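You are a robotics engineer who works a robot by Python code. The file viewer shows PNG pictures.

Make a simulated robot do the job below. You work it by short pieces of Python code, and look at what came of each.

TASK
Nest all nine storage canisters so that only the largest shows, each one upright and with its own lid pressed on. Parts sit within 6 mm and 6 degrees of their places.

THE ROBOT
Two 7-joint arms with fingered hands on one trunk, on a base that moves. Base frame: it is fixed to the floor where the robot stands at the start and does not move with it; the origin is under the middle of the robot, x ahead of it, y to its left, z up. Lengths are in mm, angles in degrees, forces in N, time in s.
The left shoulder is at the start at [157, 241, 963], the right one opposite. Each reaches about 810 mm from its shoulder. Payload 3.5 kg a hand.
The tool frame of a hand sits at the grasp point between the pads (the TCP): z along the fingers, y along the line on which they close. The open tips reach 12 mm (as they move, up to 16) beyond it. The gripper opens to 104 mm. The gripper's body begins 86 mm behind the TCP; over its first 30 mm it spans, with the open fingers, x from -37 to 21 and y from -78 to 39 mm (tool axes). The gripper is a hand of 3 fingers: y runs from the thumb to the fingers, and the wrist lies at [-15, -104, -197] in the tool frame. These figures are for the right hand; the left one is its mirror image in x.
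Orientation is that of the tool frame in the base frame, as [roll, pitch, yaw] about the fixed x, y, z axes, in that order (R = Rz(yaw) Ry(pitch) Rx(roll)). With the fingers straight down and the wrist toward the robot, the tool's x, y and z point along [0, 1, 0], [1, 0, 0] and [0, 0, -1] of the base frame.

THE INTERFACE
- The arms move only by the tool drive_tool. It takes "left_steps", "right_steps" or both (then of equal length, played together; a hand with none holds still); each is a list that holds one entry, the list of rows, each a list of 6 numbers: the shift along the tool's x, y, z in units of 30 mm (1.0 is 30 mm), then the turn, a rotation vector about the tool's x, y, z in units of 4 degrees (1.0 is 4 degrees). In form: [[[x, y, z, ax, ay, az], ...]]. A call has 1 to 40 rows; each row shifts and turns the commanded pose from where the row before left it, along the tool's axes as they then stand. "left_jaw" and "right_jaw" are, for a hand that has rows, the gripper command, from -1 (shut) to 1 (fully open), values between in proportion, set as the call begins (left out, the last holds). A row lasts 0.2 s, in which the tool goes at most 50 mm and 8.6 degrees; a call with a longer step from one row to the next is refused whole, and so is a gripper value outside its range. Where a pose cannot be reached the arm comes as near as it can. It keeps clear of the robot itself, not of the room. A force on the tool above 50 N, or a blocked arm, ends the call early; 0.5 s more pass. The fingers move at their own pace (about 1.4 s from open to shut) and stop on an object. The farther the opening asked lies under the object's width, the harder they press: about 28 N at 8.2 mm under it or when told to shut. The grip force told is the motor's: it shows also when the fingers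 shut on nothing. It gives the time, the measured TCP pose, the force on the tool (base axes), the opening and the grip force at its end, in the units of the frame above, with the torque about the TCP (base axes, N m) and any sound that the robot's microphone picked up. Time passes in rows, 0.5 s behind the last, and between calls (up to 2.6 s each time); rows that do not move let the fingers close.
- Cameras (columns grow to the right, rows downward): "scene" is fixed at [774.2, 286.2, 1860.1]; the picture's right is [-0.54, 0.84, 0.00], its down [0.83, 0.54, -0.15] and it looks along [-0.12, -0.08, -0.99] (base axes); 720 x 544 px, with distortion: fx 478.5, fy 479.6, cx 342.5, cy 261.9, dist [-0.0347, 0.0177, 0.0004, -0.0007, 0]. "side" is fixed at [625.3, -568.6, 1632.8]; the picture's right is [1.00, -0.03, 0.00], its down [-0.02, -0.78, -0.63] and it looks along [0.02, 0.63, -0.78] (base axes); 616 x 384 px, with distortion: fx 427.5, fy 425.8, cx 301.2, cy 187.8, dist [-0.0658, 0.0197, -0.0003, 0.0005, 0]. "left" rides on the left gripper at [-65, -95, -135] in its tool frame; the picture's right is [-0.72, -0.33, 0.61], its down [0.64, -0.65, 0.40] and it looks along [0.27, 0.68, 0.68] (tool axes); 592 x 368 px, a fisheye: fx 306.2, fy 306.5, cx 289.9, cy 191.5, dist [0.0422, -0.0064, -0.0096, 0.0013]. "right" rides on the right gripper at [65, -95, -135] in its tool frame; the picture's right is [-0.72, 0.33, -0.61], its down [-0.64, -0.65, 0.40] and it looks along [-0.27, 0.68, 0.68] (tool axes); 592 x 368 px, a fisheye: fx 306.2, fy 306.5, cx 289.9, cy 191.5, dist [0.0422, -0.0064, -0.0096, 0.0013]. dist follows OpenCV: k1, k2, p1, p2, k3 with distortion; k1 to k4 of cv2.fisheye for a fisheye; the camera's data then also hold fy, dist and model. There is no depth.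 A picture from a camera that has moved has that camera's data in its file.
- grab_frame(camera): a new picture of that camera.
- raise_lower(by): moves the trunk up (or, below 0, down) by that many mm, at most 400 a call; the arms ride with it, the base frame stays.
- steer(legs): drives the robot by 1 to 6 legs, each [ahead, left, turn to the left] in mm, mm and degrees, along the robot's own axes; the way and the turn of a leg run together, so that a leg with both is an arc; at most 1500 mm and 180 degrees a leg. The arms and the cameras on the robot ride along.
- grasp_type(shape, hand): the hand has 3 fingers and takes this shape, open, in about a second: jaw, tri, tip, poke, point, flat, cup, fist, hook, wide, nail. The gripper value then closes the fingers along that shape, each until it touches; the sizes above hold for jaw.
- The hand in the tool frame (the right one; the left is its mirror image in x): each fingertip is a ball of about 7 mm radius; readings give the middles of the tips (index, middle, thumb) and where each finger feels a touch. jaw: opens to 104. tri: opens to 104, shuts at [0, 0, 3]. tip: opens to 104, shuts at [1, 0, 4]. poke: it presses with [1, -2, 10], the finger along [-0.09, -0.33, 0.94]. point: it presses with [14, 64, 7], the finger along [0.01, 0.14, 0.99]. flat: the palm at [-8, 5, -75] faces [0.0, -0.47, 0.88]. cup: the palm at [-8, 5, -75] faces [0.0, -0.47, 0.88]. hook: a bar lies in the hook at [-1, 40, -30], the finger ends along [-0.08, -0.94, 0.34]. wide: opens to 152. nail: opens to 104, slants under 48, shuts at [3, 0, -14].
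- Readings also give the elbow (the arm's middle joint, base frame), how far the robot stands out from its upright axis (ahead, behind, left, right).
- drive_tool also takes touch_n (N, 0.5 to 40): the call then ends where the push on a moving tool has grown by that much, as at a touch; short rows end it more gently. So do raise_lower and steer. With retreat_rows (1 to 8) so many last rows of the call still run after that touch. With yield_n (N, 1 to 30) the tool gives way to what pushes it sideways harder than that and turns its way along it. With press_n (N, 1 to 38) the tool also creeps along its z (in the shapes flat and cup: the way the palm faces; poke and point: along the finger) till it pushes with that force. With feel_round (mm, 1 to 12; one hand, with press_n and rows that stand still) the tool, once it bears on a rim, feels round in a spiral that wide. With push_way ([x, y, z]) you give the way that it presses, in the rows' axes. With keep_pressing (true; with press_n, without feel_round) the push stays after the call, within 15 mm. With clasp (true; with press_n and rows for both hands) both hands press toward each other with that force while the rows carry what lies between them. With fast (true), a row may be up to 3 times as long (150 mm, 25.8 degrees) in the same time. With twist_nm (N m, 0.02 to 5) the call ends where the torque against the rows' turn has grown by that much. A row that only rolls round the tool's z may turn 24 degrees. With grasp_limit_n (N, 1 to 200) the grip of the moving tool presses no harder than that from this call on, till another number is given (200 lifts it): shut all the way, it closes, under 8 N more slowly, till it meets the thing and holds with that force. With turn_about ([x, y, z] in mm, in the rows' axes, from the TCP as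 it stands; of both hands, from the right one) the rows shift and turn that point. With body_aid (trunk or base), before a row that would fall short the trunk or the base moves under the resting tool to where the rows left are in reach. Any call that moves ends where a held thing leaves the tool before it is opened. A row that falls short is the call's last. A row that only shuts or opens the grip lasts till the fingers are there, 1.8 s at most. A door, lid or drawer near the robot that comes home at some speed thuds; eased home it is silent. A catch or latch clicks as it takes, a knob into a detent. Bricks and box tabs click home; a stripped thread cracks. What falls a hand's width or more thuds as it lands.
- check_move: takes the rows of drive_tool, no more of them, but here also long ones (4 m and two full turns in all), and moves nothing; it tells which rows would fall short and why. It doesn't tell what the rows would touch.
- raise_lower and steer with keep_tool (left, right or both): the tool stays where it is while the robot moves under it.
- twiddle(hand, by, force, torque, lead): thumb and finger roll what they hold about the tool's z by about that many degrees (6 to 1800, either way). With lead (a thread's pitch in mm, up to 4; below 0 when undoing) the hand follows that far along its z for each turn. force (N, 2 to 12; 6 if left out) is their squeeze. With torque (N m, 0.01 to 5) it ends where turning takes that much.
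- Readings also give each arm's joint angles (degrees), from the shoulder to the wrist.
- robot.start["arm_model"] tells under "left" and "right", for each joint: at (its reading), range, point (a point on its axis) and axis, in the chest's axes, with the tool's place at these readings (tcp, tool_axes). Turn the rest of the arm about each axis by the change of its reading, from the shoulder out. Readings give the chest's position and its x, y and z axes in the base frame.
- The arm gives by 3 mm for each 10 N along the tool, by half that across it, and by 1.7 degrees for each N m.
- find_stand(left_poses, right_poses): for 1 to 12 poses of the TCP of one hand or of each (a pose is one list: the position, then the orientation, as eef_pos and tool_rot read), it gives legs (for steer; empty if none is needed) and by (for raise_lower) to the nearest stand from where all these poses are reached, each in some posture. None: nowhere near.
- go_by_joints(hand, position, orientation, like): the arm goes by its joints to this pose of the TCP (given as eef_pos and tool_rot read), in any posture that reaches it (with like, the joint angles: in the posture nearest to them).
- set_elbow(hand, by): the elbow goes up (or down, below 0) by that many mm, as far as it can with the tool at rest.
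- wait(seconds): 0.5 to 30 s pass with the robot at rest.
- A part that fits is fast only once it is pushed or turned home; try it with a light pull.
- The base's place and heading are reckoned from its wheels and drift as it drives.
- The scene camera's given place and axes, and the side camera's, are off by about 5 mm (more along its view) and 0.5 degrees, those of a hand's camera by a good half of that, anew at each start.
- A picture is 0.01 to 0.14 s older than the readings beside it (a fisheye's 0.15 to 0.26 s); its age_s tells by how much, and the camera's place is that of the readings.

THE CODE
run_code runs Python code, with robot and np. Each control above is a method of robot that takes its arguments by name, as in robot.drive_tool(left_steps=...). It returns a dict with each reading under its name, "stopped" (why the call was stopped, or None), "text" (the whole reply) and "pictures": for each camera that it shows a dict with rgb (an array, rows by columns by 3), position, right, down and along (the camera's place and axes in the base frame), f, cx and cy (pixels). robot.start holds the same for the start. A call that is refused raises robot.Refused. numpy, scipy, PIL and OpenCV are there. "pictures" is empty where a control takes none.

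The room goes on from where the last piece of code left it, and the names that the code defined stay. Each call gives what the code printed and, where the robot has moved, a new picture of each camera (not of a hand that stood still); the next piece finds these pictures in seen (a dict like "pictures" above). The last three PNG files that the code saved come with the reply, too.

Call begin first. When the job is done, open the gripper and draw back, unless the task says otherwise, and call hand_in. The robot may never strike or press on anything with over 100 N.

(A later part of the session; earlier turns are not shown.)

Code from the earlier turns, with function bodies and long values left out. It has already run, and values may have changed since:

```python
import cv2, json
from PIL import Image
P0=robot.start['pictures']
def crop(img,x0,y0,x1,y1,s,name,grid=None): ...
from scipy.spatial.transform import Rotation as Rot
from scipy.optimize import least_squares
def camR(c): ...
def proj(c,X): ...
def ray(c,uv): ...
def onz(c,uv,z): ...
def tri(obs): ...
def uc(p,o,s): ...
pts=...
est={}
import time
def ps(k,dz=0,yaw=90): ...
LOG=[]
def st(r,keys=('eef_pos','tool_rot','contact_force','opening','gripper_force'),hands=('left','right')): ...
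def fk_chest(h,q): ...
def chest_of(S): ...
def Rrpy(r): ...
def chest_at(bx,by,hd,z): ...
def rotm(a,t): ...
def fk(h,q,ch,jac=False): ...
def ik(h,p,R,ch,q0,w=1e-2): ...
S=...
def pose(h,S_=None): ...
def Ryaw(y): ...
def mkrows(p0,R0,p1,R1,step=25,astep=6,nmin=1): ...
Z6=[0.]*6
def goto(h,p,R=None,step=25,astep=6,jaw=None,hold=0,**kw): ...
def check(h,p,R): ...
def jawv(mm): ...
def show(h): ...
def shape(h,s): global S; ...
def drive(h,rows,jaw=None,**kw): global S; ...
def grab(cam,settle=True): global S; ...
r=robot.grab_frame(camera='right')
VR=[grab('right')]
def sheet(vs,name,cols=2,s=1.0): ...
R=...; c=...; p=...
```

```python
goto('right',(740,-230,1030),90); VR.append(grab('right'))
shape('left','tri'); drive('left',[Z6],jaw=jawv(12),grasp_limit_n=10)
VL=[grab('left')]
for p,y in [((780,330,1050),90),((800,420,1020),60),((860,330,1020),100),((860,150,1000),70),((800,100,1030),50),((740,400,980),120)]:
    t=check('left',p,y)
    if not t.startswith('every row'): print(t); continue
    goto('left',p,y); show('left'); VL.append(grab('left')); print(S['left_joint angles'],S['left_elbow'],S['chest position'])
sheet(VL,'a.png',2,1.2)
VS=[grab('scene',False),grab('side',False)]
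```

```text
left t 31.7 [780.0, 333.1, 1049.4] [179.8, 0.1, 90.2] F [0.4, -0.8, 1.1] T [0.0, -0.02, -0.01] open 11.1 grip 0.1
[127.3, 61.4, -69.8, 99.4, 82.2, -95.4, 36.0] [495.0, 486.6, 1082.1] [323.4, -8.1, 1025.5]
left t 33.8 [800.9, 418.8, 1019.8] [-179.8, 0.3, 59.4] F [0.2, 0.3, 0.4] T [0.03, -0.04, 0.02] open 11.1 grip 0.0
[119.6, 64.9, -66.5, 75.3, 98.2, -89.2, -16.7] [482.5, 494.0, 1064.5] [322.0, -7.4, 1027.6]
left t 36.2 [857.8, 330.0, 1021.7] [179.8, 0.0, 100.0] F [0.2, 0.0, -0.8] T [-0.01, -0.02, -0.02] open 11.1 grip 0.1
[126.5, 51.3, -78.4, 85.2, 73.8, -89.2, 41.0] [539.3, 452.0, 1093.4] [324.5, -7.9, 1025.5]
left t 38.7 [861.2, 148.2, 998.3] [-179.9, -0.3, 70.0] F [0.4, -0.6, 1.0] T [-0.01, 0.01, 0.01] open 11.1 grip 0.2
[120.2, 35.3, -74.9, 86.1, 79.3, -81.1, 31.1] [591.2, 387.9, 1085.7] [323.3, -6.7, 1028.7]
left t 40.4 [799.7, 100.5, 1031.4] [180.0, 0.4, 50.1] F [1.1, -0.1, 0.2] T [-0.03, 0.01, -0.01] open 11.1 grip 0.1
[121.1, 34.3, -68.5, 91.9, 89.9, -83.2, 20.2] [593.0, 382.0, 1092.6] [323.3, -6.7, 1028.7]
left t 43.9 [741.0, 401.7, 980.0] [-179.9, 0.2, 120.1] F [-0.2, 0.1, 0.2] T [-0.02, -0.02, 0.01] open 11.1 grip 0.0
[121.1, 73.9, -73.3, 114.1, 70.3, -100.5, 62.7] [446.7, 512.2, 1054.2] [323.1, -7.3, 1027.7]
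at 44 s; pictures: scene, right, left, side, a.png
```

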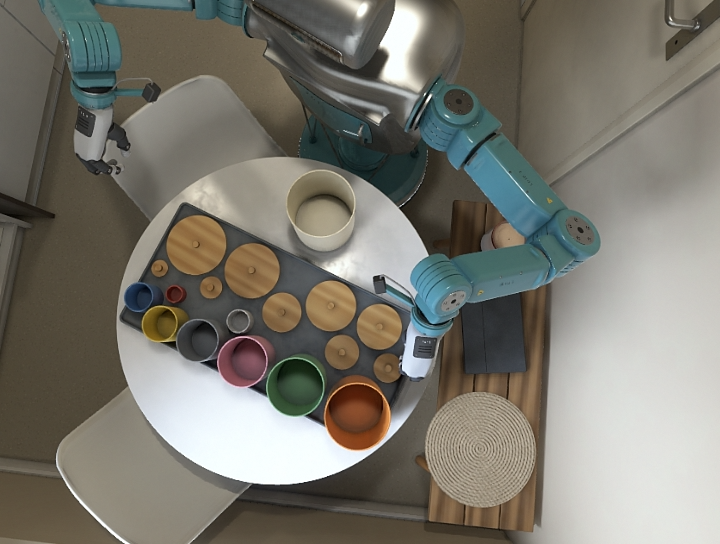

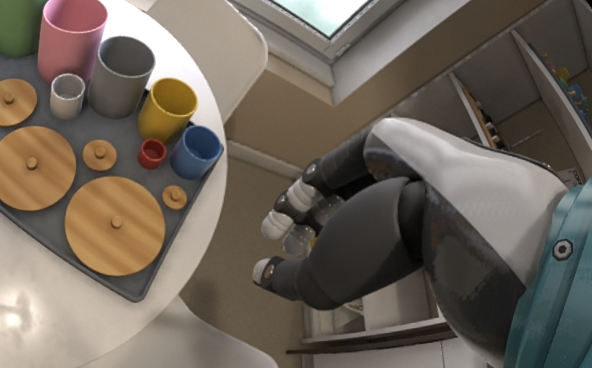

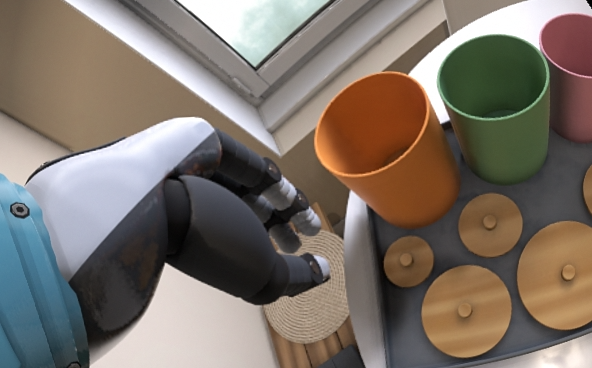

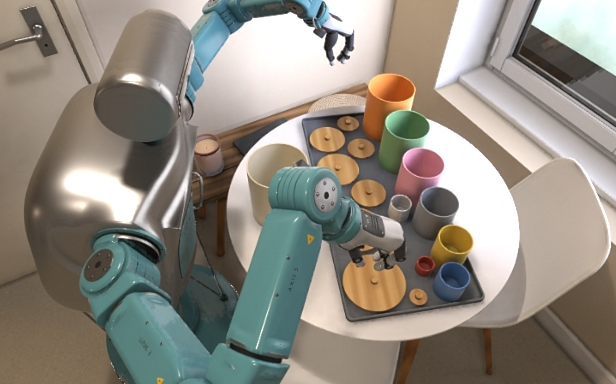

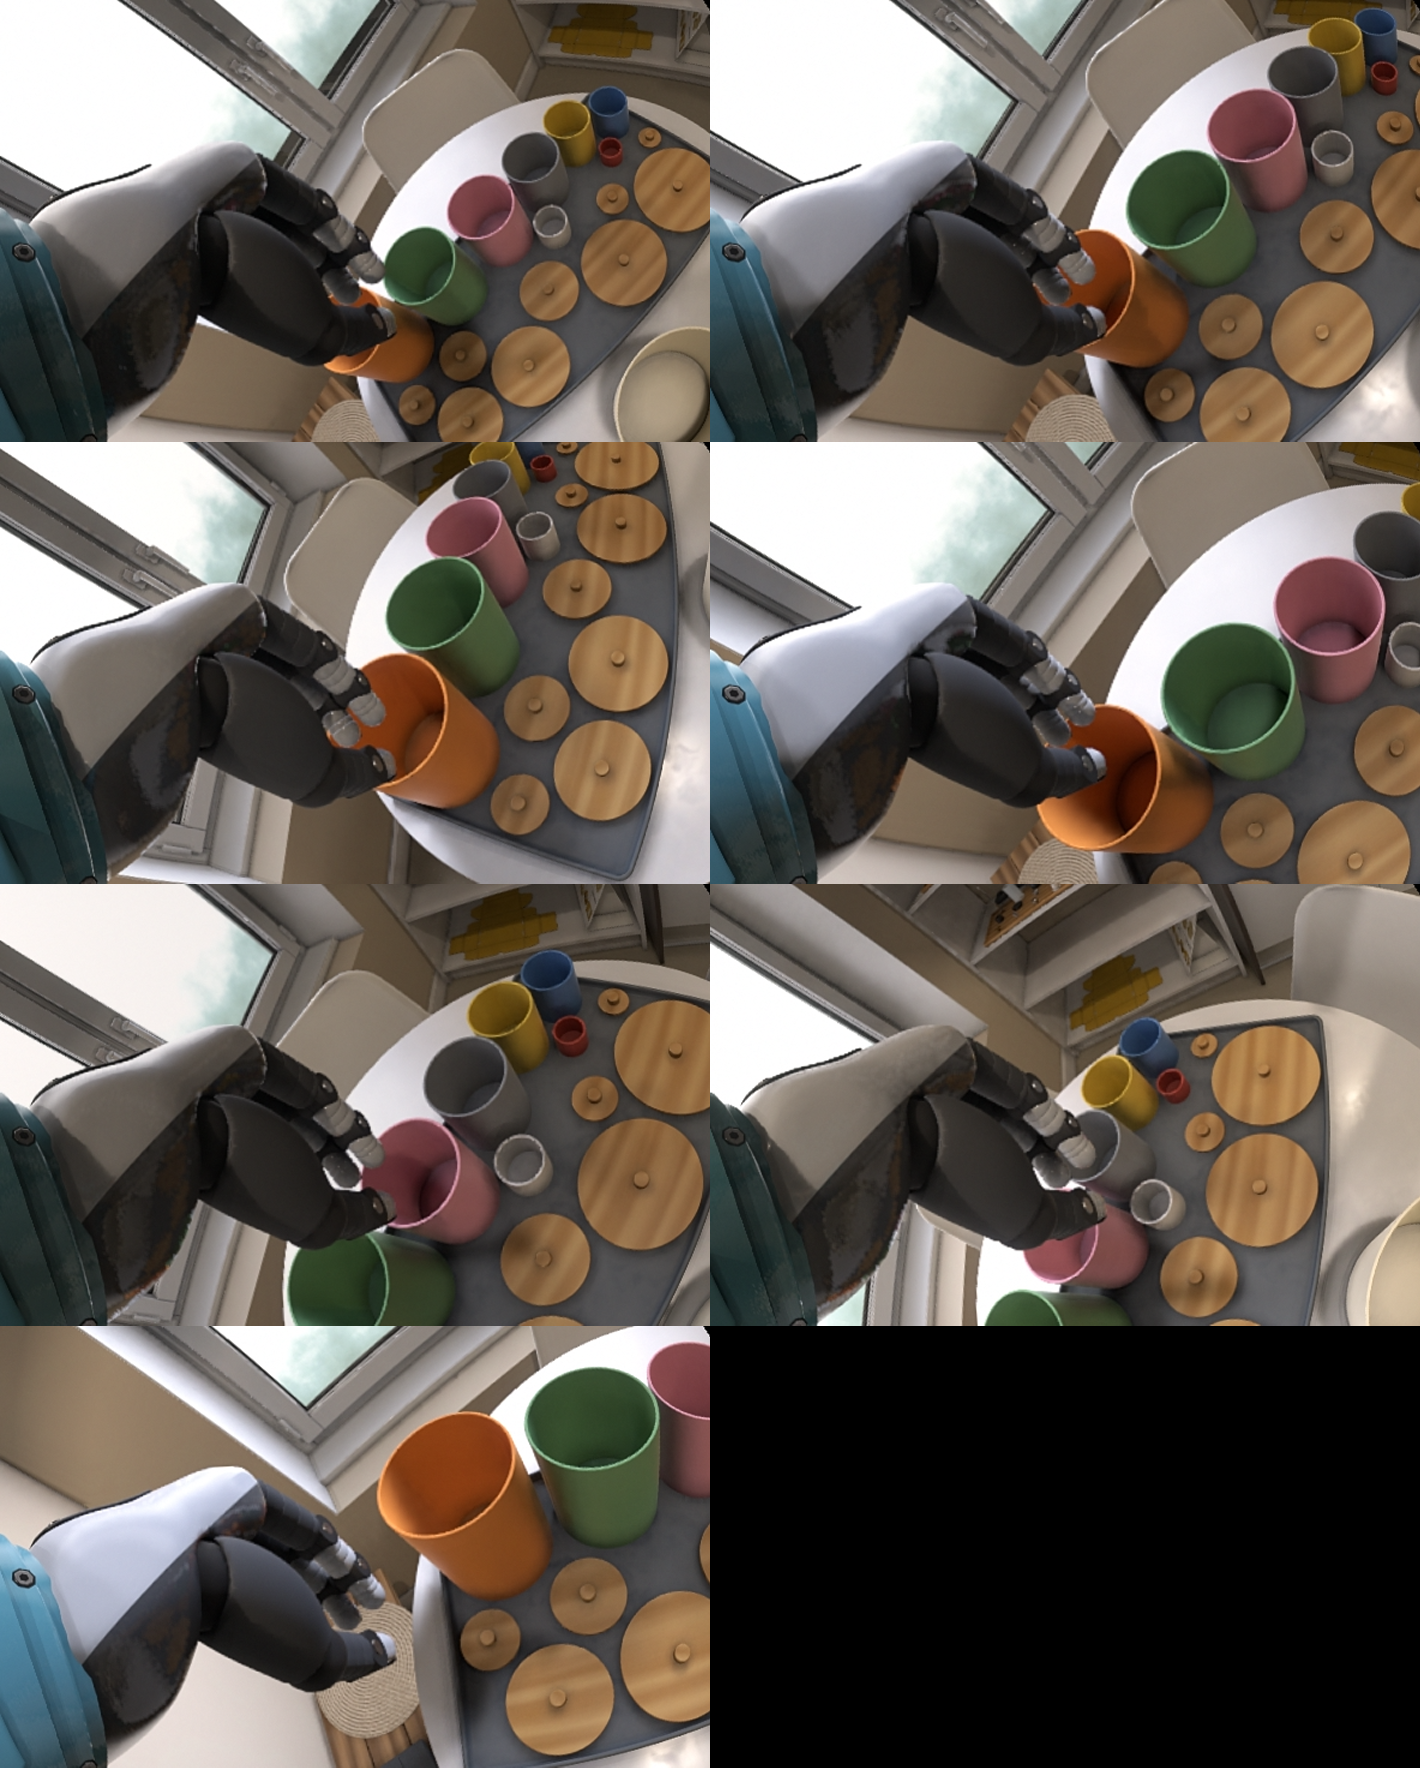

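```python
from scipy.ndimage import map_coordinates, gaussian_filter
MOUNT={k:np.zeros(6) for k in ('left','right','scene','side')}
def corr(c,m=None,dv=None):
    m=MOUNT[c['cam']] if m is None else m
    if dv is not None: m=m+dv
    R=camR(c); d=dict(c); d['position']=np.array(c['position'])+R.T@m[:3]
    R2=cv2.Rodrigues(np.radians(m[3:]))[0]@R; d['right'],d['down'],d['along']=R2
    return d
def circ(x,y,z,r,th): return np.stack([x+r*np.cos(th),y+r*np.sin(th),np.full_like(th,z)],1)
HP={'right':[(592,185),(560,170),(470,130),(385,112),(362,128),(356,140),(303,160),(298,176),(272,198),(257,228),(262,243),(249,262),(250,288),(300,308),(325,316),(380,296),(425,272),(432,310),(490,368),(592,368)]}
HP['left']=[(586-x if x<592 else 0,y) for x,y in HP['right']]
def handmask(cam,shape_,poly=None):
    m=np.zeros(shape_[:2],np.uint8)
    if cam in HP: cv2.fillPoly(m,[np.array(poly or HP[cam],np.int32)],1); m=cv2.dilate(m,np.ones((5,5),np.uint8))
    return m
def prep(c):
    if 'lum' not in c:
        f=c['rgb'].astype(float); c['lum']=f@[.3,.55,.15]; c['mask']=handmask(c['cam'],f.shape)
    return c
OBJ={}
for i in range(1,10):
    r=20+6.5*(i-1)
    OBJ['C%d'%i]=np.r_[est['C%d'%i],r-2.5,r]
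    OBJ['L%d'%i]=np.r_[est['L%d'%i]-[0,0,10],r]
def occluded(cpos,X,skip=(),objs=None):
    occ=np.zeros(len(X),bool)
    for k,o in (objs or OBJ).items():
        if k[0]!='C' or k in skip: continue
        d=cpos-X; tmax=np.clip((o[2]+1-X[:,2])/d[:,2],0,1)
        t=np.clip(((o[:2]-X[:,:2])*d[:,:2]).sum(1)/(d[:,:2]**2).sum(1),0,tmax)
        occ|=(np.linalg.norm(X[:,:2]+t[:,None]*d[:,:2]-o[:2],axis=1)<o[4]+2)&(tmax>0)
    return occ
def curve(cc,f,th):
    u=proj(cc,f(th)); t=proj(cc,f(th+1e-3))-u; t/=np.linalg.norm(t,axis=1)[:,None]; n=np.stack([t[:,1],-t[:,0]],1)
    if ((u-u.mean(0))*n).sum()<0: n=-n
    return u,n
def valid(c,u,m=4):
    H,W=c['lum'].shape; ok=(u[:,0]>m)&(u[:,0]<W-1-m)&(u[:,1]>m)&(u[:,1]<H-1-m)
    ok[ok]&=c['mask'][np.round(u[ok,1]).astype(int),np.round(u[ok,0]).astype(int)]==0
    return ok
def samp(img,u): return map_coordinates(img,[u[...,1],u[...,0]],order=1,mode='nearest')
def edges(c,u,n,sign,w,thr=3,img=None):
    img=c['lum'] if img is None else img
    s=np.arange(-w-1,w+1.01,.25); t=np.stack([-n[:,1],n[:,0]],1)
    pr=sum(samp(img,u[:,None]+s[None,:,None]*n[:,None]+k*t[:,None]) for k in(-1,0,1))/3
    g=sign*gaussian_filter(pr,(0,2),order=(0,1),mode='nearest')*4
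    g=g[:,3:-3]; s=s[3:-3]; j=g.argmax(1); ok=(j>0)&(j<len(s)-1); j=np.clip(j,1,len(s)-2); i=np.arange(len(u))
    a,b,d=g[i,j-1],g[i,j],g[i,j+1]; off=s[j]+.25*np.clip(.5*(a-d)/np.minimum(a-2*b+d,-1e-9),-1,1)
    return u+off[:,None]*n, ok&(b>thr)
def coarse(c,u,n,sign,W):
    best=(-1e9,None)
    sh=np.array([(a,b) for a in np.arange(-W,W+.1,1.) for b in np.arange(-W,W+.1,1.)])
    for ds in(-1,0,1):
        q=u[None]+sh[:,None]+ds*n[None]
        g=np.clip(sign*(samp(c['lum'],q+.8*n)-samp(c['lum'],q-.8*n)),-20,20).mean(1)
        if g.max()>best[0]: best=(g.max(),sh[g.argmax()]+ds*n)
    return best[1]
TH=np.linspace(0,2*np.pi,60,endpoint=False)
def collect(views,keys,w,W=0,DV=None,objs=None):
    objs=objs or OBJ; out=[]
    for vi,c in enumerate(views):
        prep(c); cc=corr(c,dv=None if DV is None else DV[vi])
        for k in keys:
            o=objs[k]; shift=None
            for ri,sign in ([(3,-1)] if k[0]=='L' else [(3,1),(4,-1)]):
                if W and ri==4: continue
                f=lambda th:circ(o[0],o[1],o[2],o[ri],th)
                if ((o[:3]-cc['position'])@cc['along'])<50: continue
                u,n=curve(cc,f,TH); ok=valid(c,u,4+W/2)&~occluded(cc['position'],f(TH),(k,),objs)
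                if ok.sum()<(30 if W else 15): continue
                u,n,th=u[ok],n[ok],TH[ok]
                if W: u=u+coarse(c,u,n,sign,W)
                e,ok=edges(c,u,n,sign,w)
                if ok.sum()>=10: out.append((vi,k,ri,th[ok],e[ok],n[ok]))
    return out
from scipy.sparse import lil_matrix
def BA(views,keys,obs,cams=(),DV=None,sv=(.3,.05)):
    idx={};x0=[]
    for k in keys: idx[k]=slice(len(x0),len(x0)+len(OBJ[k])); x0+=list(OBJ[k])
    for k in cams: idx[k]=slice(len(x0),len(x0)+6); x0+=list(MOUNT[k])
    nv=len(x0); x0+=list(np.zeros(6*len(views)) if DV is None else DV.ravel()); x0=np.array(x0)
    SV=np.array([sv[0]]*3+[sv[1]]*3)
    def f(x):
        cs=[corr(c,x[idx[c['cam']]] if c['cam'] in cams else None,x[nv+6*i:nv+6*i+6]) for i,c in enumerate(views)]
        r=[]
        for vi,k,ri,th,e,n in obs:
            o=x[idx[k]]; d=((proj(cs[vi],circ(o[0],o[1],o[2],o[ri],th))-e)*n).sum(1)
            r.append(np.sign(d)*np.sqrt(np.log1p((d/.5)**2))*.5)
        r.append((x[nv:].reshape(-1,6)/SV).ravel())
        for k in cams: r.append(x[idx[k]]/(np.array([3,3,3,.3,.3,.3])*(1 if k in('left','right') else 2.5)))
        r.append((x[:nv]-x0[:nv])*.01)
        return np.concatenate(r)
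    m=len(f(x0)); Sp=lil_matrix((m,len(x0))); a=0
    for vi,k,ri,th,e,n in obs:
        b=a+len(th); Sp[a:b,idx[k]]=1; Sp[a:b,nv+6*vi:nv+6*vi+6]=1
        if views[vi]['cam'] in cams: Sp[a:b,idx[views[vi]['cam']]]=1
        a=b
    na=a
    for j in range(nv,len(x0)): Sp[a,j]=1;a+=1
    for k in cams:
        for j in range(6): Sp[a,idx[k].start+j]=1;a+=1
    for j in range(nv): Sp[a,j]=1;a+=1
    from scipy.optimize._numdiff import approx_derivative, group_columns
    Sp=Sp.tocsr(); gr=group_columns(Sp); x=x0.copy()
    for it in range(8):
        r=f(x); J=approx_derivative(f,x,method='2-point',abs_step=1e-4,sparsity=(Sp,gr))
        dx=np.linalg.solve((J.T@J).toarray(),-J.T@r); s=1
        while s>.05 and (f(x+s*dx)**2).sum()>(r**2).sum(): s/=2
        x=x+s*dx
        if np.abs(s*dx).max()<.01: break
    for k in keys: OBJ[k]=x[idx[k]].copy()
    for k in cams: MOUNT[k]=x[idx[k]].copy()
    print('median resid',np.median(np.abs(f(x)[:na])).round(3),'n',na)
    return x[nv:].reshape(-1,6)
def overlay(c,keys=None,s=2,dv=None,extra=(),box=None):
    cc=corr(c,dv=dv); im=cv2.resize(c['rgb'],None,fx=s,fy=s,interpolation=cv2.INTER_CUBIC)
    cs=[circ(*OBJ[k][:3],OBJ[k][-1],TH) for k in (OBJ if keys is None else keys)]+list(extra)
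    for X in cs:
        if ((X-cc['position'])@cc['along']).min()<10: continue
        for u in proj(cc,X): cv2.circle(im,tuple(np.round(((u+.5)*s-.5)*4).astype(int).tolist()),4,(0,255,255),-1,cv2.LINE_AA,2)
    if box: im=im[int(box[1]*s):int(box[3]*s),int(box[0]*s):int(box[2]*s)]
    return im
V=VR+VL; keys=list(OBJ); t0=time.time()
obs=collect(V,keys,1.5,W=9); DV=BA(V,keys,obs,('left','right'))
obs=collect(V,keys,1.5,W=3,DV=DV); DV=BA(V,keys,obs,('left','right'),DV)
for k in keys:
    if k[0]=='C': OBJ[k][4]=OBJ[k][3]+3
for w in (1.5,1.2):
    obs=collect(V,keys,w,DV=DV); DV=BA(V,keys,obs,('left','right'),DV)
for k in sorted(OBJ): print(k,OBJ[k].round(2))
print(MOUNT); print(DV.round(2)); print(time.time()-t0)
sheet([overlay(V[i],dv=DV[i],s=1.3) for i in (0,2,4,8,11,13)],'a.png')
```

```text
median resid 0.119 n 8227
median resid 0.12 n 8306
median resid 0.137 n 11875
median resid 0.136 n 11823
C1 [920.29 -91.26 768.52  16.58  20.23]
C2 [888.09  71.72 785.71  23.05  26.67]
C3 [ 965.09 -141.74  804.42   29.56   33.29]
C4 [983.86 -61.06 822.08  36.36  40.03]
C5 [964.99  33.16 839.67  43.49  46.83]
C6 [944.88 141.25 857.57  49.47  52.82]
C7 [924.22 261.48 875.39  56.34  59.37]
C8 [901.27 395.32 892.87  62.36  65.35]
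C9 [607.08 128.59 853.07  73.45  77.33]
L1 [ 893.15 -163.07  747.71   19.83]
L2 [863.12 -34.08 747.41  26.22]
L3 [791.74 411.98 746.2   32.88]
L4 [819.15 304.61 746.35  39.35]
L5 [819.64 137.54 747.05  45.75]
L6 [723.68 345.03 746.3   52.3 ]
L7 [744.45 224.81 746.86  58.76]
L8 [777.41  23.61 747.24  65.21]
L9 [ 799.7  -122.67  747.41   71.77]
{'left': array([-2.59182174,  0.74367849,  2.508148  , -0.00075989, -0.07758298,  0.02961996]), 'right': array([ 2.74641141, -0.49021993,  2.23292938,  0.05872147,  0.04755376,  0.03712332]), 'scene': array([0., 0., 0., 0., 0., 0.]), 'side': array([0., 0., 0., 0., 0., 0.])}
[[ 0.16  0.01 -0.08 -0.02 -0.05  0.02]
 [-0.2  -0.43  0.35 -0.05  0.02 -0.07]
 [-0.25  0.11 -0.21  0.02  0.05  0.01]
 [ 0.18  0.06  0.   -0.   -0.03  0.03]
 [-0.08  0.2   0.34  0.04  0.02  0.03]
 [ 0.03  0.04 -0.36 -0.01  0.   -0.  ]
 [ 0.19  0.01 -0.01  0.01 -0.02 -0.02]
 [-0.15 -0.26  0.18 -0.06  0.06  0.02]
 [-0.32 -0.3   0.   -0.05  0.03  0.09]
 [ 0.17 -0.07  0.23 -0.01 -0.   -0.02]
 [ 0.01 -0.03  0.25  0.01  0.02 -0.  ]
 [ 0.1   0.7   0.3   0.11  0.   -0.06]
 [ 0.15 -0.24 -0.54 -0.05 -0.08  0.01]
 [ 0.01  0.21 -0.4   0.06 -0.04 -0.03]]
48.189666986465454
at 44 s; pictures: a.png
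```

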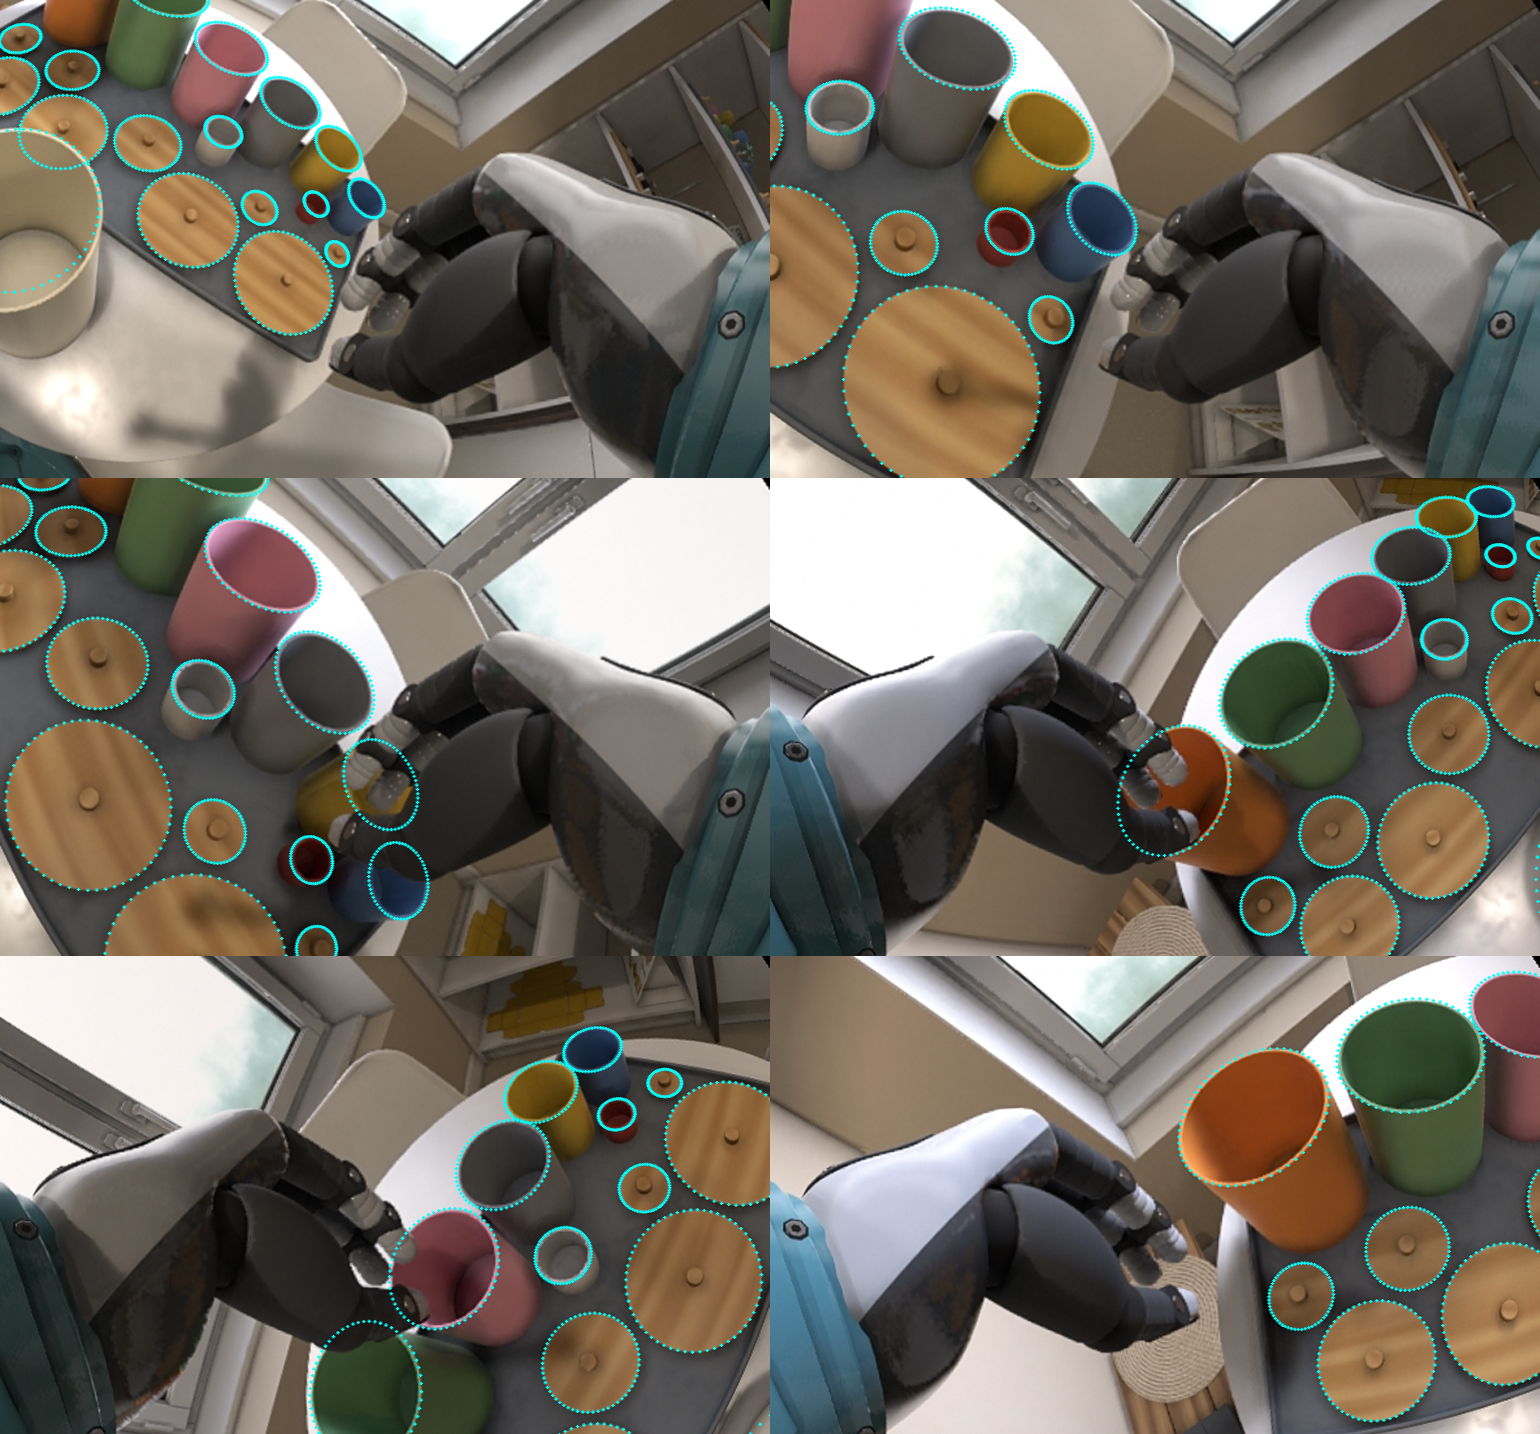

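```python
# knob: score over (z,r) with xy from lids
res=[]
for dz in np.arange(6,14.1,.5):
    row=[]
    for r in np.arange(6,9.6,.25):
        sc_=[]
        for vi,c in enumerate(V):
            cc=corr(c,dv=DV[vi])
            for i in range(1,10):
                o=OBJ['L%d'%i]
                if np.linalg.norm(o[:3]-cc['position'])>400: continue
                f=lambda th:circ(o[0],o[1],o[2]+dz,r,th)
                u,n=curve(cc,f,TH[::3]); ok=valid(c,u)&~occluded(cc['position'],f(TH[::3]))
                if ok.all(): sc_.append((samp(c['lum'],u-.6*n)-samp(c['lum'],u+.6*n)).mean())
        res.append((np.mean(sc_),dz,r))
print(sorted(res)[-6:])
# bottoms
for k in ('C1','C2','C3','C4','C7'):
    o=OBJ[k]; i=int(k[1]); out=[]
    for z in np.arange(725,745,.5):
        sc_=[]
        for vi,c in enumerate(V):
            cc=corr(c,dv=DV[vi]); a=np.arctan2(*(cc['position']-o[:3])[1::-1]); th=a+np.linspace(-.8,.8,15)
            f=lambda th:circ(o[0],o[1],z,19.8+6.5*(i-1),th)
            u,n=curve(cc,f,th); ok=valid(c,u)&~occluded(cc['position'],f(th),(k,))
            if ok.all() and np.hypot(*(cc['position']-o[:3])[:2])>120: sc_.append(np.mean([np.abs(samp(c['rgb'][...,j].astype(float),u-.6*n)-samp(c['rgb'][...,j].astype(float),u+.6*n)).mean() for j in range(3)]))
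        out.append((round(np.mean(sc_),1),z))
    print(k,sorted(out)[-3:])
OBJ['C9']=np.array([584,100,905,68.8,71.8])
# calibrate the fixed cameras on the start pictures
VF=[dict(P0['scene'],cam='scene'),dict(P0['side'],cam='side')]
for c,j in zip(VF,(0,1)):
    X=np.array([OBJ[k][:3]+([0,0,10] if k[0]=='L' else 0) for k in pts if k!='C9']); U=np.array([uc(pts[k][j],((100,150),(220,60))[j],4) for k in pts if k!='C9'])
    s=least_squares(lambda m:np.r_[(proj(corr(c,m),X)-U).ravel(),m/[10,10,10,1,1,1]*.3],np.zeros(6)); MOUNT[c['cam']]=s.x; print(s.x.round(2),np.abs(s.fun).max())
OBJ['C9'][:3]=tri([(corr(VF[0]),uc(pts['C9'][0],(100,150),4)),(corr(VF[1]),uc(pts['C9'][1],(220,60),4))])[0]; print(OBJ['C9'])
V2=V+VF; DV2=np.r_[DV,np.zeros((2,6))]
for w in (2,1.2):
    obs=collect(V2,keys,w,DV=DV2); DV2=BA(V2,keys,obs,('left','right','scene','side'),DV2)
for k in sorted(OBJ): print(k,OBJ[k].round(2))
print(MOUNT)
OBJ0={k:v.copy() for k,v in OBJ.items()}
Image.fromarray(overlay(VF[0],s=3,dv=DV2[-2],box=(100,150,460,500))).save('a.png')
```

```text
[(np.float64(17.22286867514337), np.float64(7.5), np.float64(7.25)), (np.float64(17.37077209106198), np.float64(8.5), np.float64(7.25)), (np.float64(17.429169372233673), np.float64(8.0), np.float64(7.25)), (np.float64(17.43890718867313), np.float64(8.0), np.float64(7.5)), (np.float64(17.48948303052784), np.float64(9.0), np.float64(7.5)), (np.float64(17.611598779597973), np.float64(8.5), np.float64(7.5))]
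C1 [(np.float64(15.9), np.float64(740.0)), (np.float64(16.3), np.float64(741.0)), (np.float64(16.4), np.float64(740.5))]
C2 [(np.float64(9.1), np.float64(739.5)), (np.float64(9.2), np.float64(740.5)), (np.float64(9.3), np.float64(740.0))]
C3 [(np.float64(14.0), np.float64(741.0)), (np.float64(14.2), np.float64(740.0)), (np.float64(14.4), np.float64(740.5))]
numpy/_core/fromnumeric.py:3860: RuntimeWarning: Mean of empty slice.
  return _methods._mean(a, axis=axis, dtype=dtype,
numpy/_core/_methods.py:144: RuntimeWarning: invalid value encountered in scalar divide
  ret = ret.dtype.type(ret / rcount)
C4 [(np.float64(nan), np.float64(743.5)), (np.float64(nan), np.float64(744.0)), (np.float64(nan), np.float64(744.5))]
C7 [(np.float64(6.0), np.float64(736.5)), (np.float64(6.0), np.float64(737.0)), (np.float64(6.0), np.float64(737.5))]
[-4.85 10.35 -7.18 -0.29  0.17  0.25] 0.7305037125702256
[ 7.21 -4.79 -1.32 -0.22  0.58 -0.34] 0.7785536475327604
[586.29004893  99.73154985 906.30574334  68.8         71.8       ]
median resid 0.135 n 14990
median resid 0.133 n 14925
C1 [920.36 -91.19 768.13  16.55  20.28]
C2 [888.06  71.81 785.39  23.01  26.69]
C3 [ 965.33 -141.77  803.86   29.57   33.36]
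C4 [983.85 -60.93 821.76  36.32  39.99]
C5 [964.78  33.28 839.46  43.36  46.73]
C6 [944.82 141.36 857.25  49.42  52.84]
C7 [924.09 261.54 875.11  56.22  59.37]
C8 [901.34 395.47 892.39  62.36  65.5 ]
C9 [585.14 100.04 905.5   69.01  72.12]
L1 [ 893.28 -163.08  747.22   19.83]
L2 [863.12 -34.   747.09  26.22]
L3 [791.67 412.05 745.79  32.87]
L4 [819.08 304.64 746.02  39.32]
L5 [819.6  137.6  746.73  45.75]
L6 [723.57 345.04 745.99  52.29]
L7 [744.41 224.84 746.54  58.74]
L8 [777.38  23.67 746.96  65.2 ]
L9 [ 799.68 -122.59  747.18   71.77]
{'left': array([-2.42171102,  0.86381426,  2.77403024,  0.01845569, -0.08130724,  0.03991937]), 'right': array([ 2.41253846, -0.56225488,  2.30810362,  0.07232422,  0.03066055,  0.05669339]), 'scene': array([-0.67545476,  0.53879562, -3.41127988,  0.27325487,  0.36119683,  0.23341318]), 'side': array([-3.18634666, -2.86975791,  2.35534997, -0.17547776,  0.05348135,  0.05232178])}
at 44 s; pictures: a.png
```

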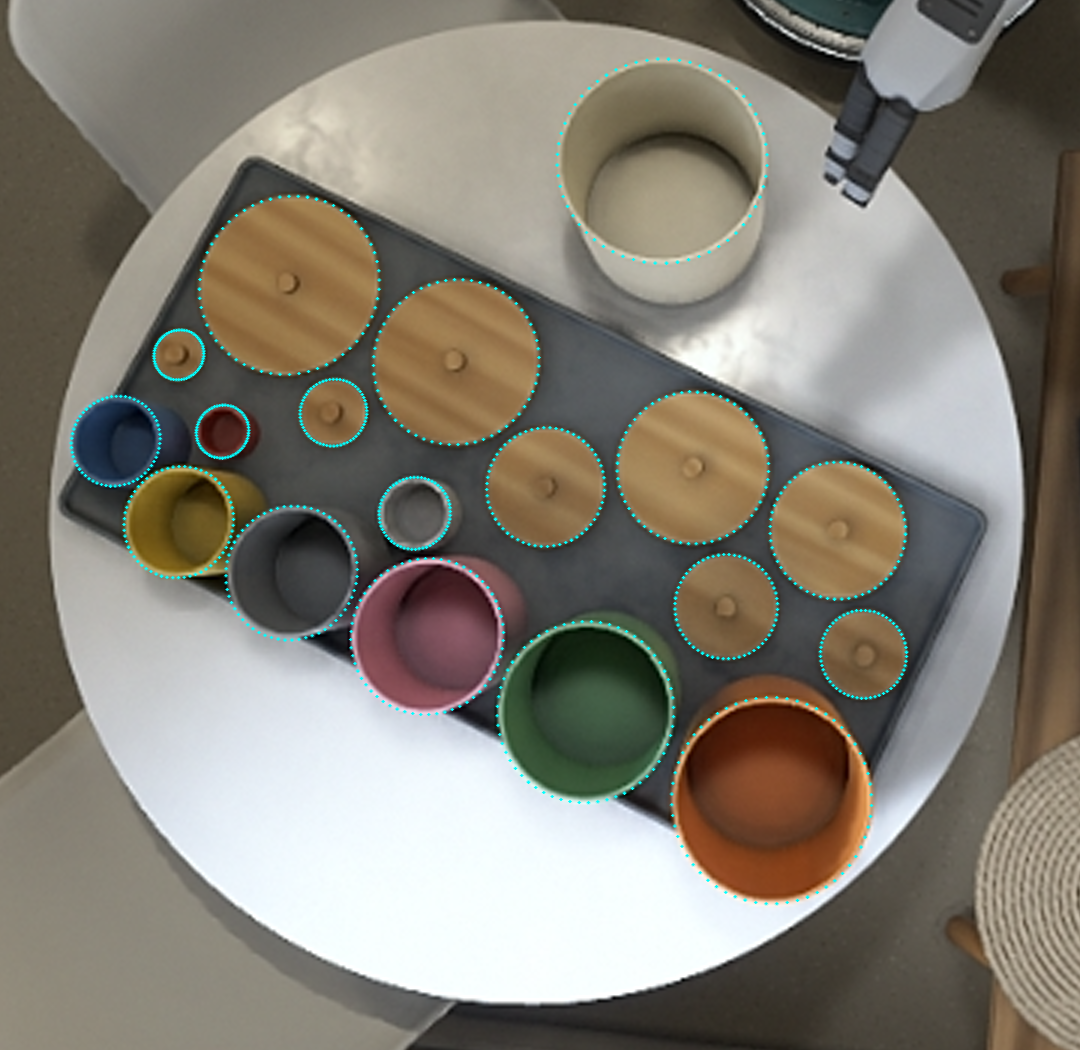

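```python
def Rtilt(yaw,pitch): # pitch>0: fingers swing forward
    return Ryaw(yaw)@Rot.from_euler('x',-pitch,degrees=True).as_matrix()
print(Rtilt(90,45).round(2))
RL=Rtilt(15,50); pL=np.array([790,90,1130.])
print(check('left',(760,300,1130),90))
goto('left',(760,300,1130),90)
print(check('right',(740,-90,1120),90))
print(check('left',pL,RL))
print('cam',pL+RL@[-65,-95,-135],'wrist',pL+RL@[15,-104,-197])
```

```text
[[ 0.    0.71  0.71]
 [ 1.   -0.   -0.  ]
 [ 0.    0.71 -0.71]]
every row is in reach
left fingertips at the last pose, as now bent (base frame): [[772.0, 291.0, 1125.0], [772.0, 309.0, 1125.0], [745.0, 300.0, 1126.0]]
every row is in reach
right fingertips at the last pose, as now bent (base frame): [[752.0, -81.0, 1114.0], [752.0, -99.0, 1114.0], [725.0, -90.0, 1115.0]]
every row is in reach
left fingertips at the last pose, as now bent (base frame): [[785.0, 77.0, 1138.0], [802.0, 81.0, 1139.0], [789.0, 96.0, 1118.0]]
cam [ 684.64405181  232.05303668 1144.00210521] wrist [ 748.12827958  304.22293759 1176.96053702]
at 46 s; pictures: scene, left, side
```

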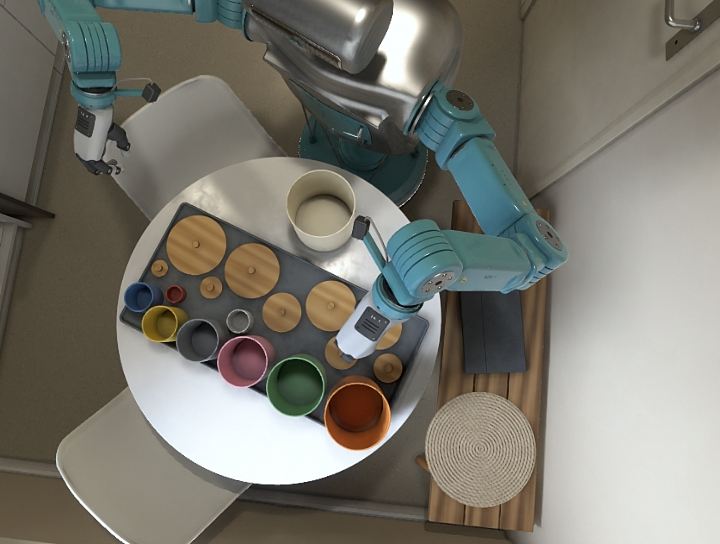

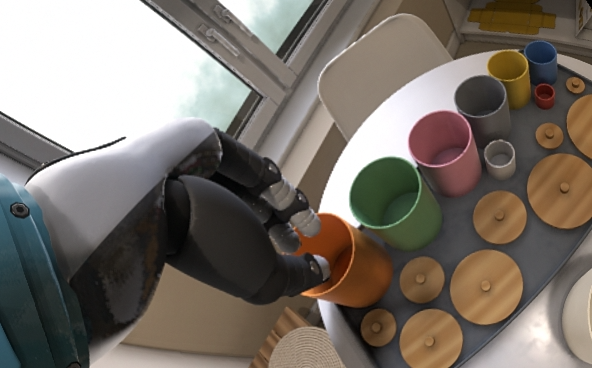

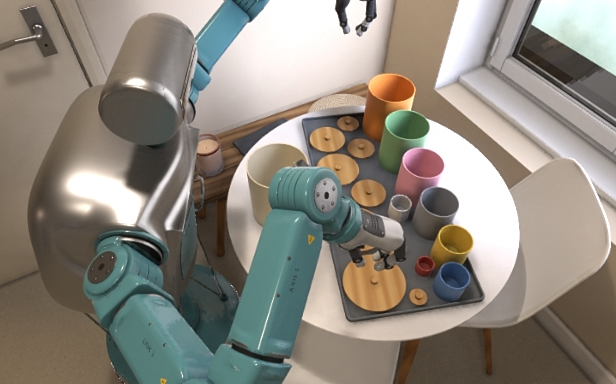

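```python
goto('left',pL,RL); show('left')
goto('right',(730,-30,1125),90); show('right')
ims=[];ims2=[]
def cropat(c,X,hw,s,hh=None):
    u=proj(corr(c),X)[0]; hh=hh or hw
    M=np.array([[s,0,hw*s-u[0]*s],[0,s,hh*s-u[1]*s]]); return cv2.warpAffine(c['rgb'],M,(int(2*hw*s),int(2*hh*s)),flags=cv2.INTER_CUBIC)
def rect(c,X,half=50,s=5,half_v=None):
    # virtual upright view through X, mm grid at X's distance
    cc=corr(c); X=np.array(X,float); d=X-cc['position']; d/=np.linalg.norm(d); r=np.cross(d,[0,0,1.]); r/=np.linalg.norm(r); dn=np.cross(d,r)
    hv=half_v or half
    a,b=np.meshgrid(np.arange(-half,half,1/s),np.arange(-hv,hv,1/s)); U=proj(cc,X+a.reshape(-1,1)*r+b.reshape(-1,1)*dn).astype(np.float32)
    return cv2.remap(c['rgb'],U[:,0].reshape(a.shape),U[:,1].reshape(a.shape),cv2.INTER_CUBIC)
FS={}
for sh in ('tri','tip','nail'):
    shape('right',sh)
    for o in (26,15):
        drive('right',[Z6],jaw=jawv(o)); c=grab('left'); c2=grab('right',False); print(sh,o,S['right_opening'],S['right_fingertips']); FS[sh,o]=(c,c2)
    ims.append(rect(c,pose('right')[0]+[0,0,25],50,5)); ims2.append(rect(c2,pose('right')[0],50,5))
sheet(ims+ims2,'a.png',3)
```

```text
left t 49.9 [790.9, 88.8, 1132.1] [129.7, -0.2, 14.8] F [-0.7, -0.3, 0.1] T [0.01, 0.0, 0.03] open 11.1 grip 0.0
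right t 52.1 [731.0, -29.6, 1120.8] [-179.8, 0.3, 89.8] F [-0.4, 0.0, -0.5] T [0.04, -0.01, 0.03] open 12.0 grip 0.1
tri 26 24.8 [[8.8, 20.1, 4.3], [-8.9, 20.2, 3.5], [0.0, -20.5, 3.1]]
tri 15 12.7 [[8.1, 14.1, 4.3], [-9.0, 14.1, 3.7], [0.0, -15.6, 3.0]]
tip 26 27.5 [[-0.4, 19.8, 3.7], [-8.8, -4.1, -47.0], [-0.1, -20.9, 2.8]]
tip 15 15.2 [[0.2, 13.6, 4.4], [-9.4, -4.1, -46.5], [-0.4, -15.0, 2.4]]
nail 26 26.9 [[2.6, 20.4, -14.2], [-8.6, -4.6, -46.7], [1.9, -21.2, -15.6]]
nail 15 15.0 [[2.2, 14.9, -14.0], [-9.4, -3.8, -46.7], [2.7, -14.0, -15.2]]
at 67 s; pictures: scene, right, left, side, a.png
```

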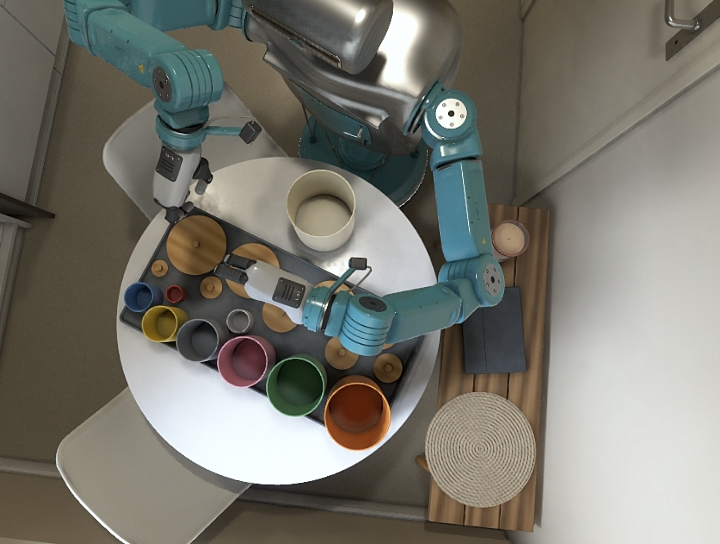

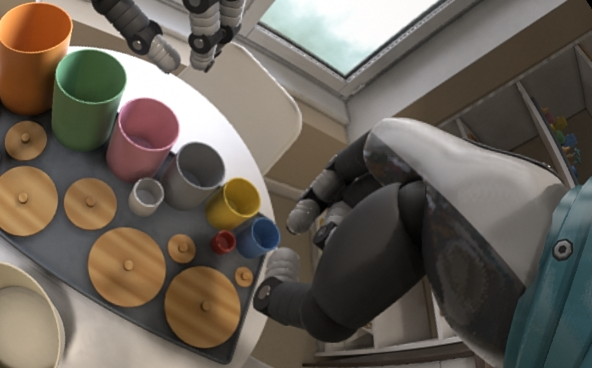

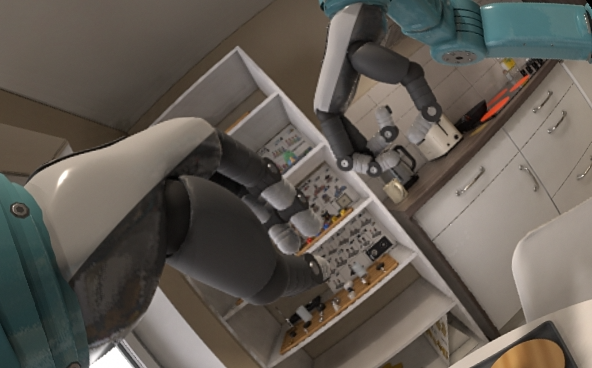

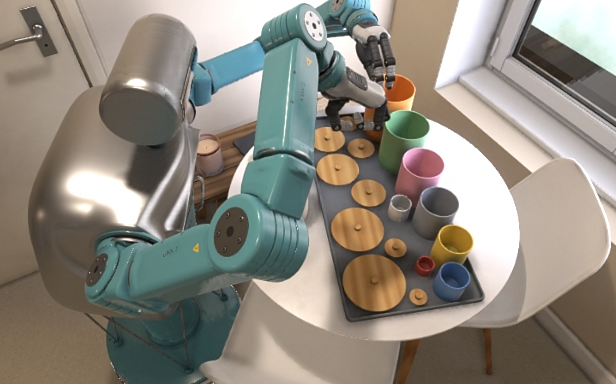

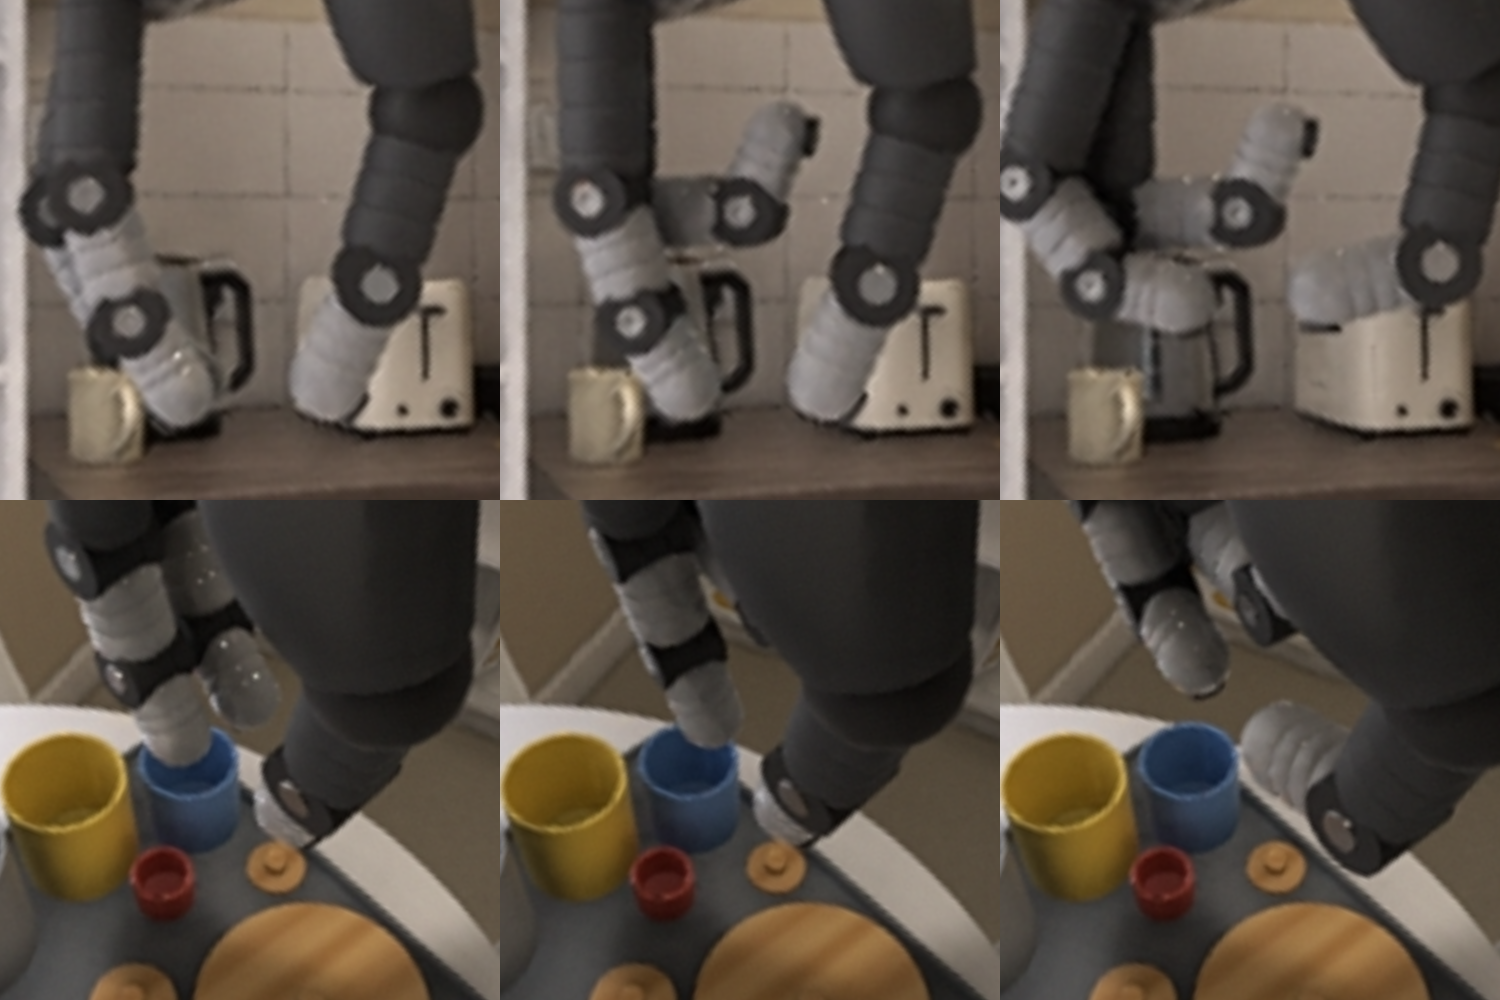

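```python
def sphere_outline(cc,X,r):
    d=X-cc['position']; d/=np.linalg.norm(d); a=np.cross(d,[0,0,1.]); a/=np.linalg.norm(a); b=np.cross(d,a)
    return X+r*(np.cos(TH[::3])[:,None]*a+np.sin(TH[::3])[:,None]*b)
def tipsW(c): p,R=c['tcp']; return p+c['tips']@R.T
ims=[]
for key in (('tri',26),('tip',26),('nail',26)):
    cl,cr=FS[key]
    for c,box in ((cr,(235,180,335,300)),(cl,(335,100,435,220))):
        ims.append(overlay(c,[],5,extra=[sphere_outline(corr(c),X,7) for X in tipsW(cr)],box=box))
sheet(ims[::2]+ims[1::2],'a.png',3)
goto('right',(760,-140,1020),90)
goto('left',(740,330,1100),90)
shape('right','tri'); drive('right',[Z6],jaw=jawv(22)); show('right'); show('left')
```

```text
right t 75.5 [759.7, -141.1, 1022.1] [-179.9, 0.2, 89.9] F [-1.1, -0.6, 0.1] T [0.02, -0.01, 0.01] open 21.6 grip 0.0
left t 75.5 [738.0, 330.6, 1098.4] [179.6, 0.0, 90.2] F [1.1, 0.0, -0.4] T [0.0, -0.01, -0.02] open 11.1 grip 0.0
at 76 s; pictures: scene, right, left, side, a.png
```

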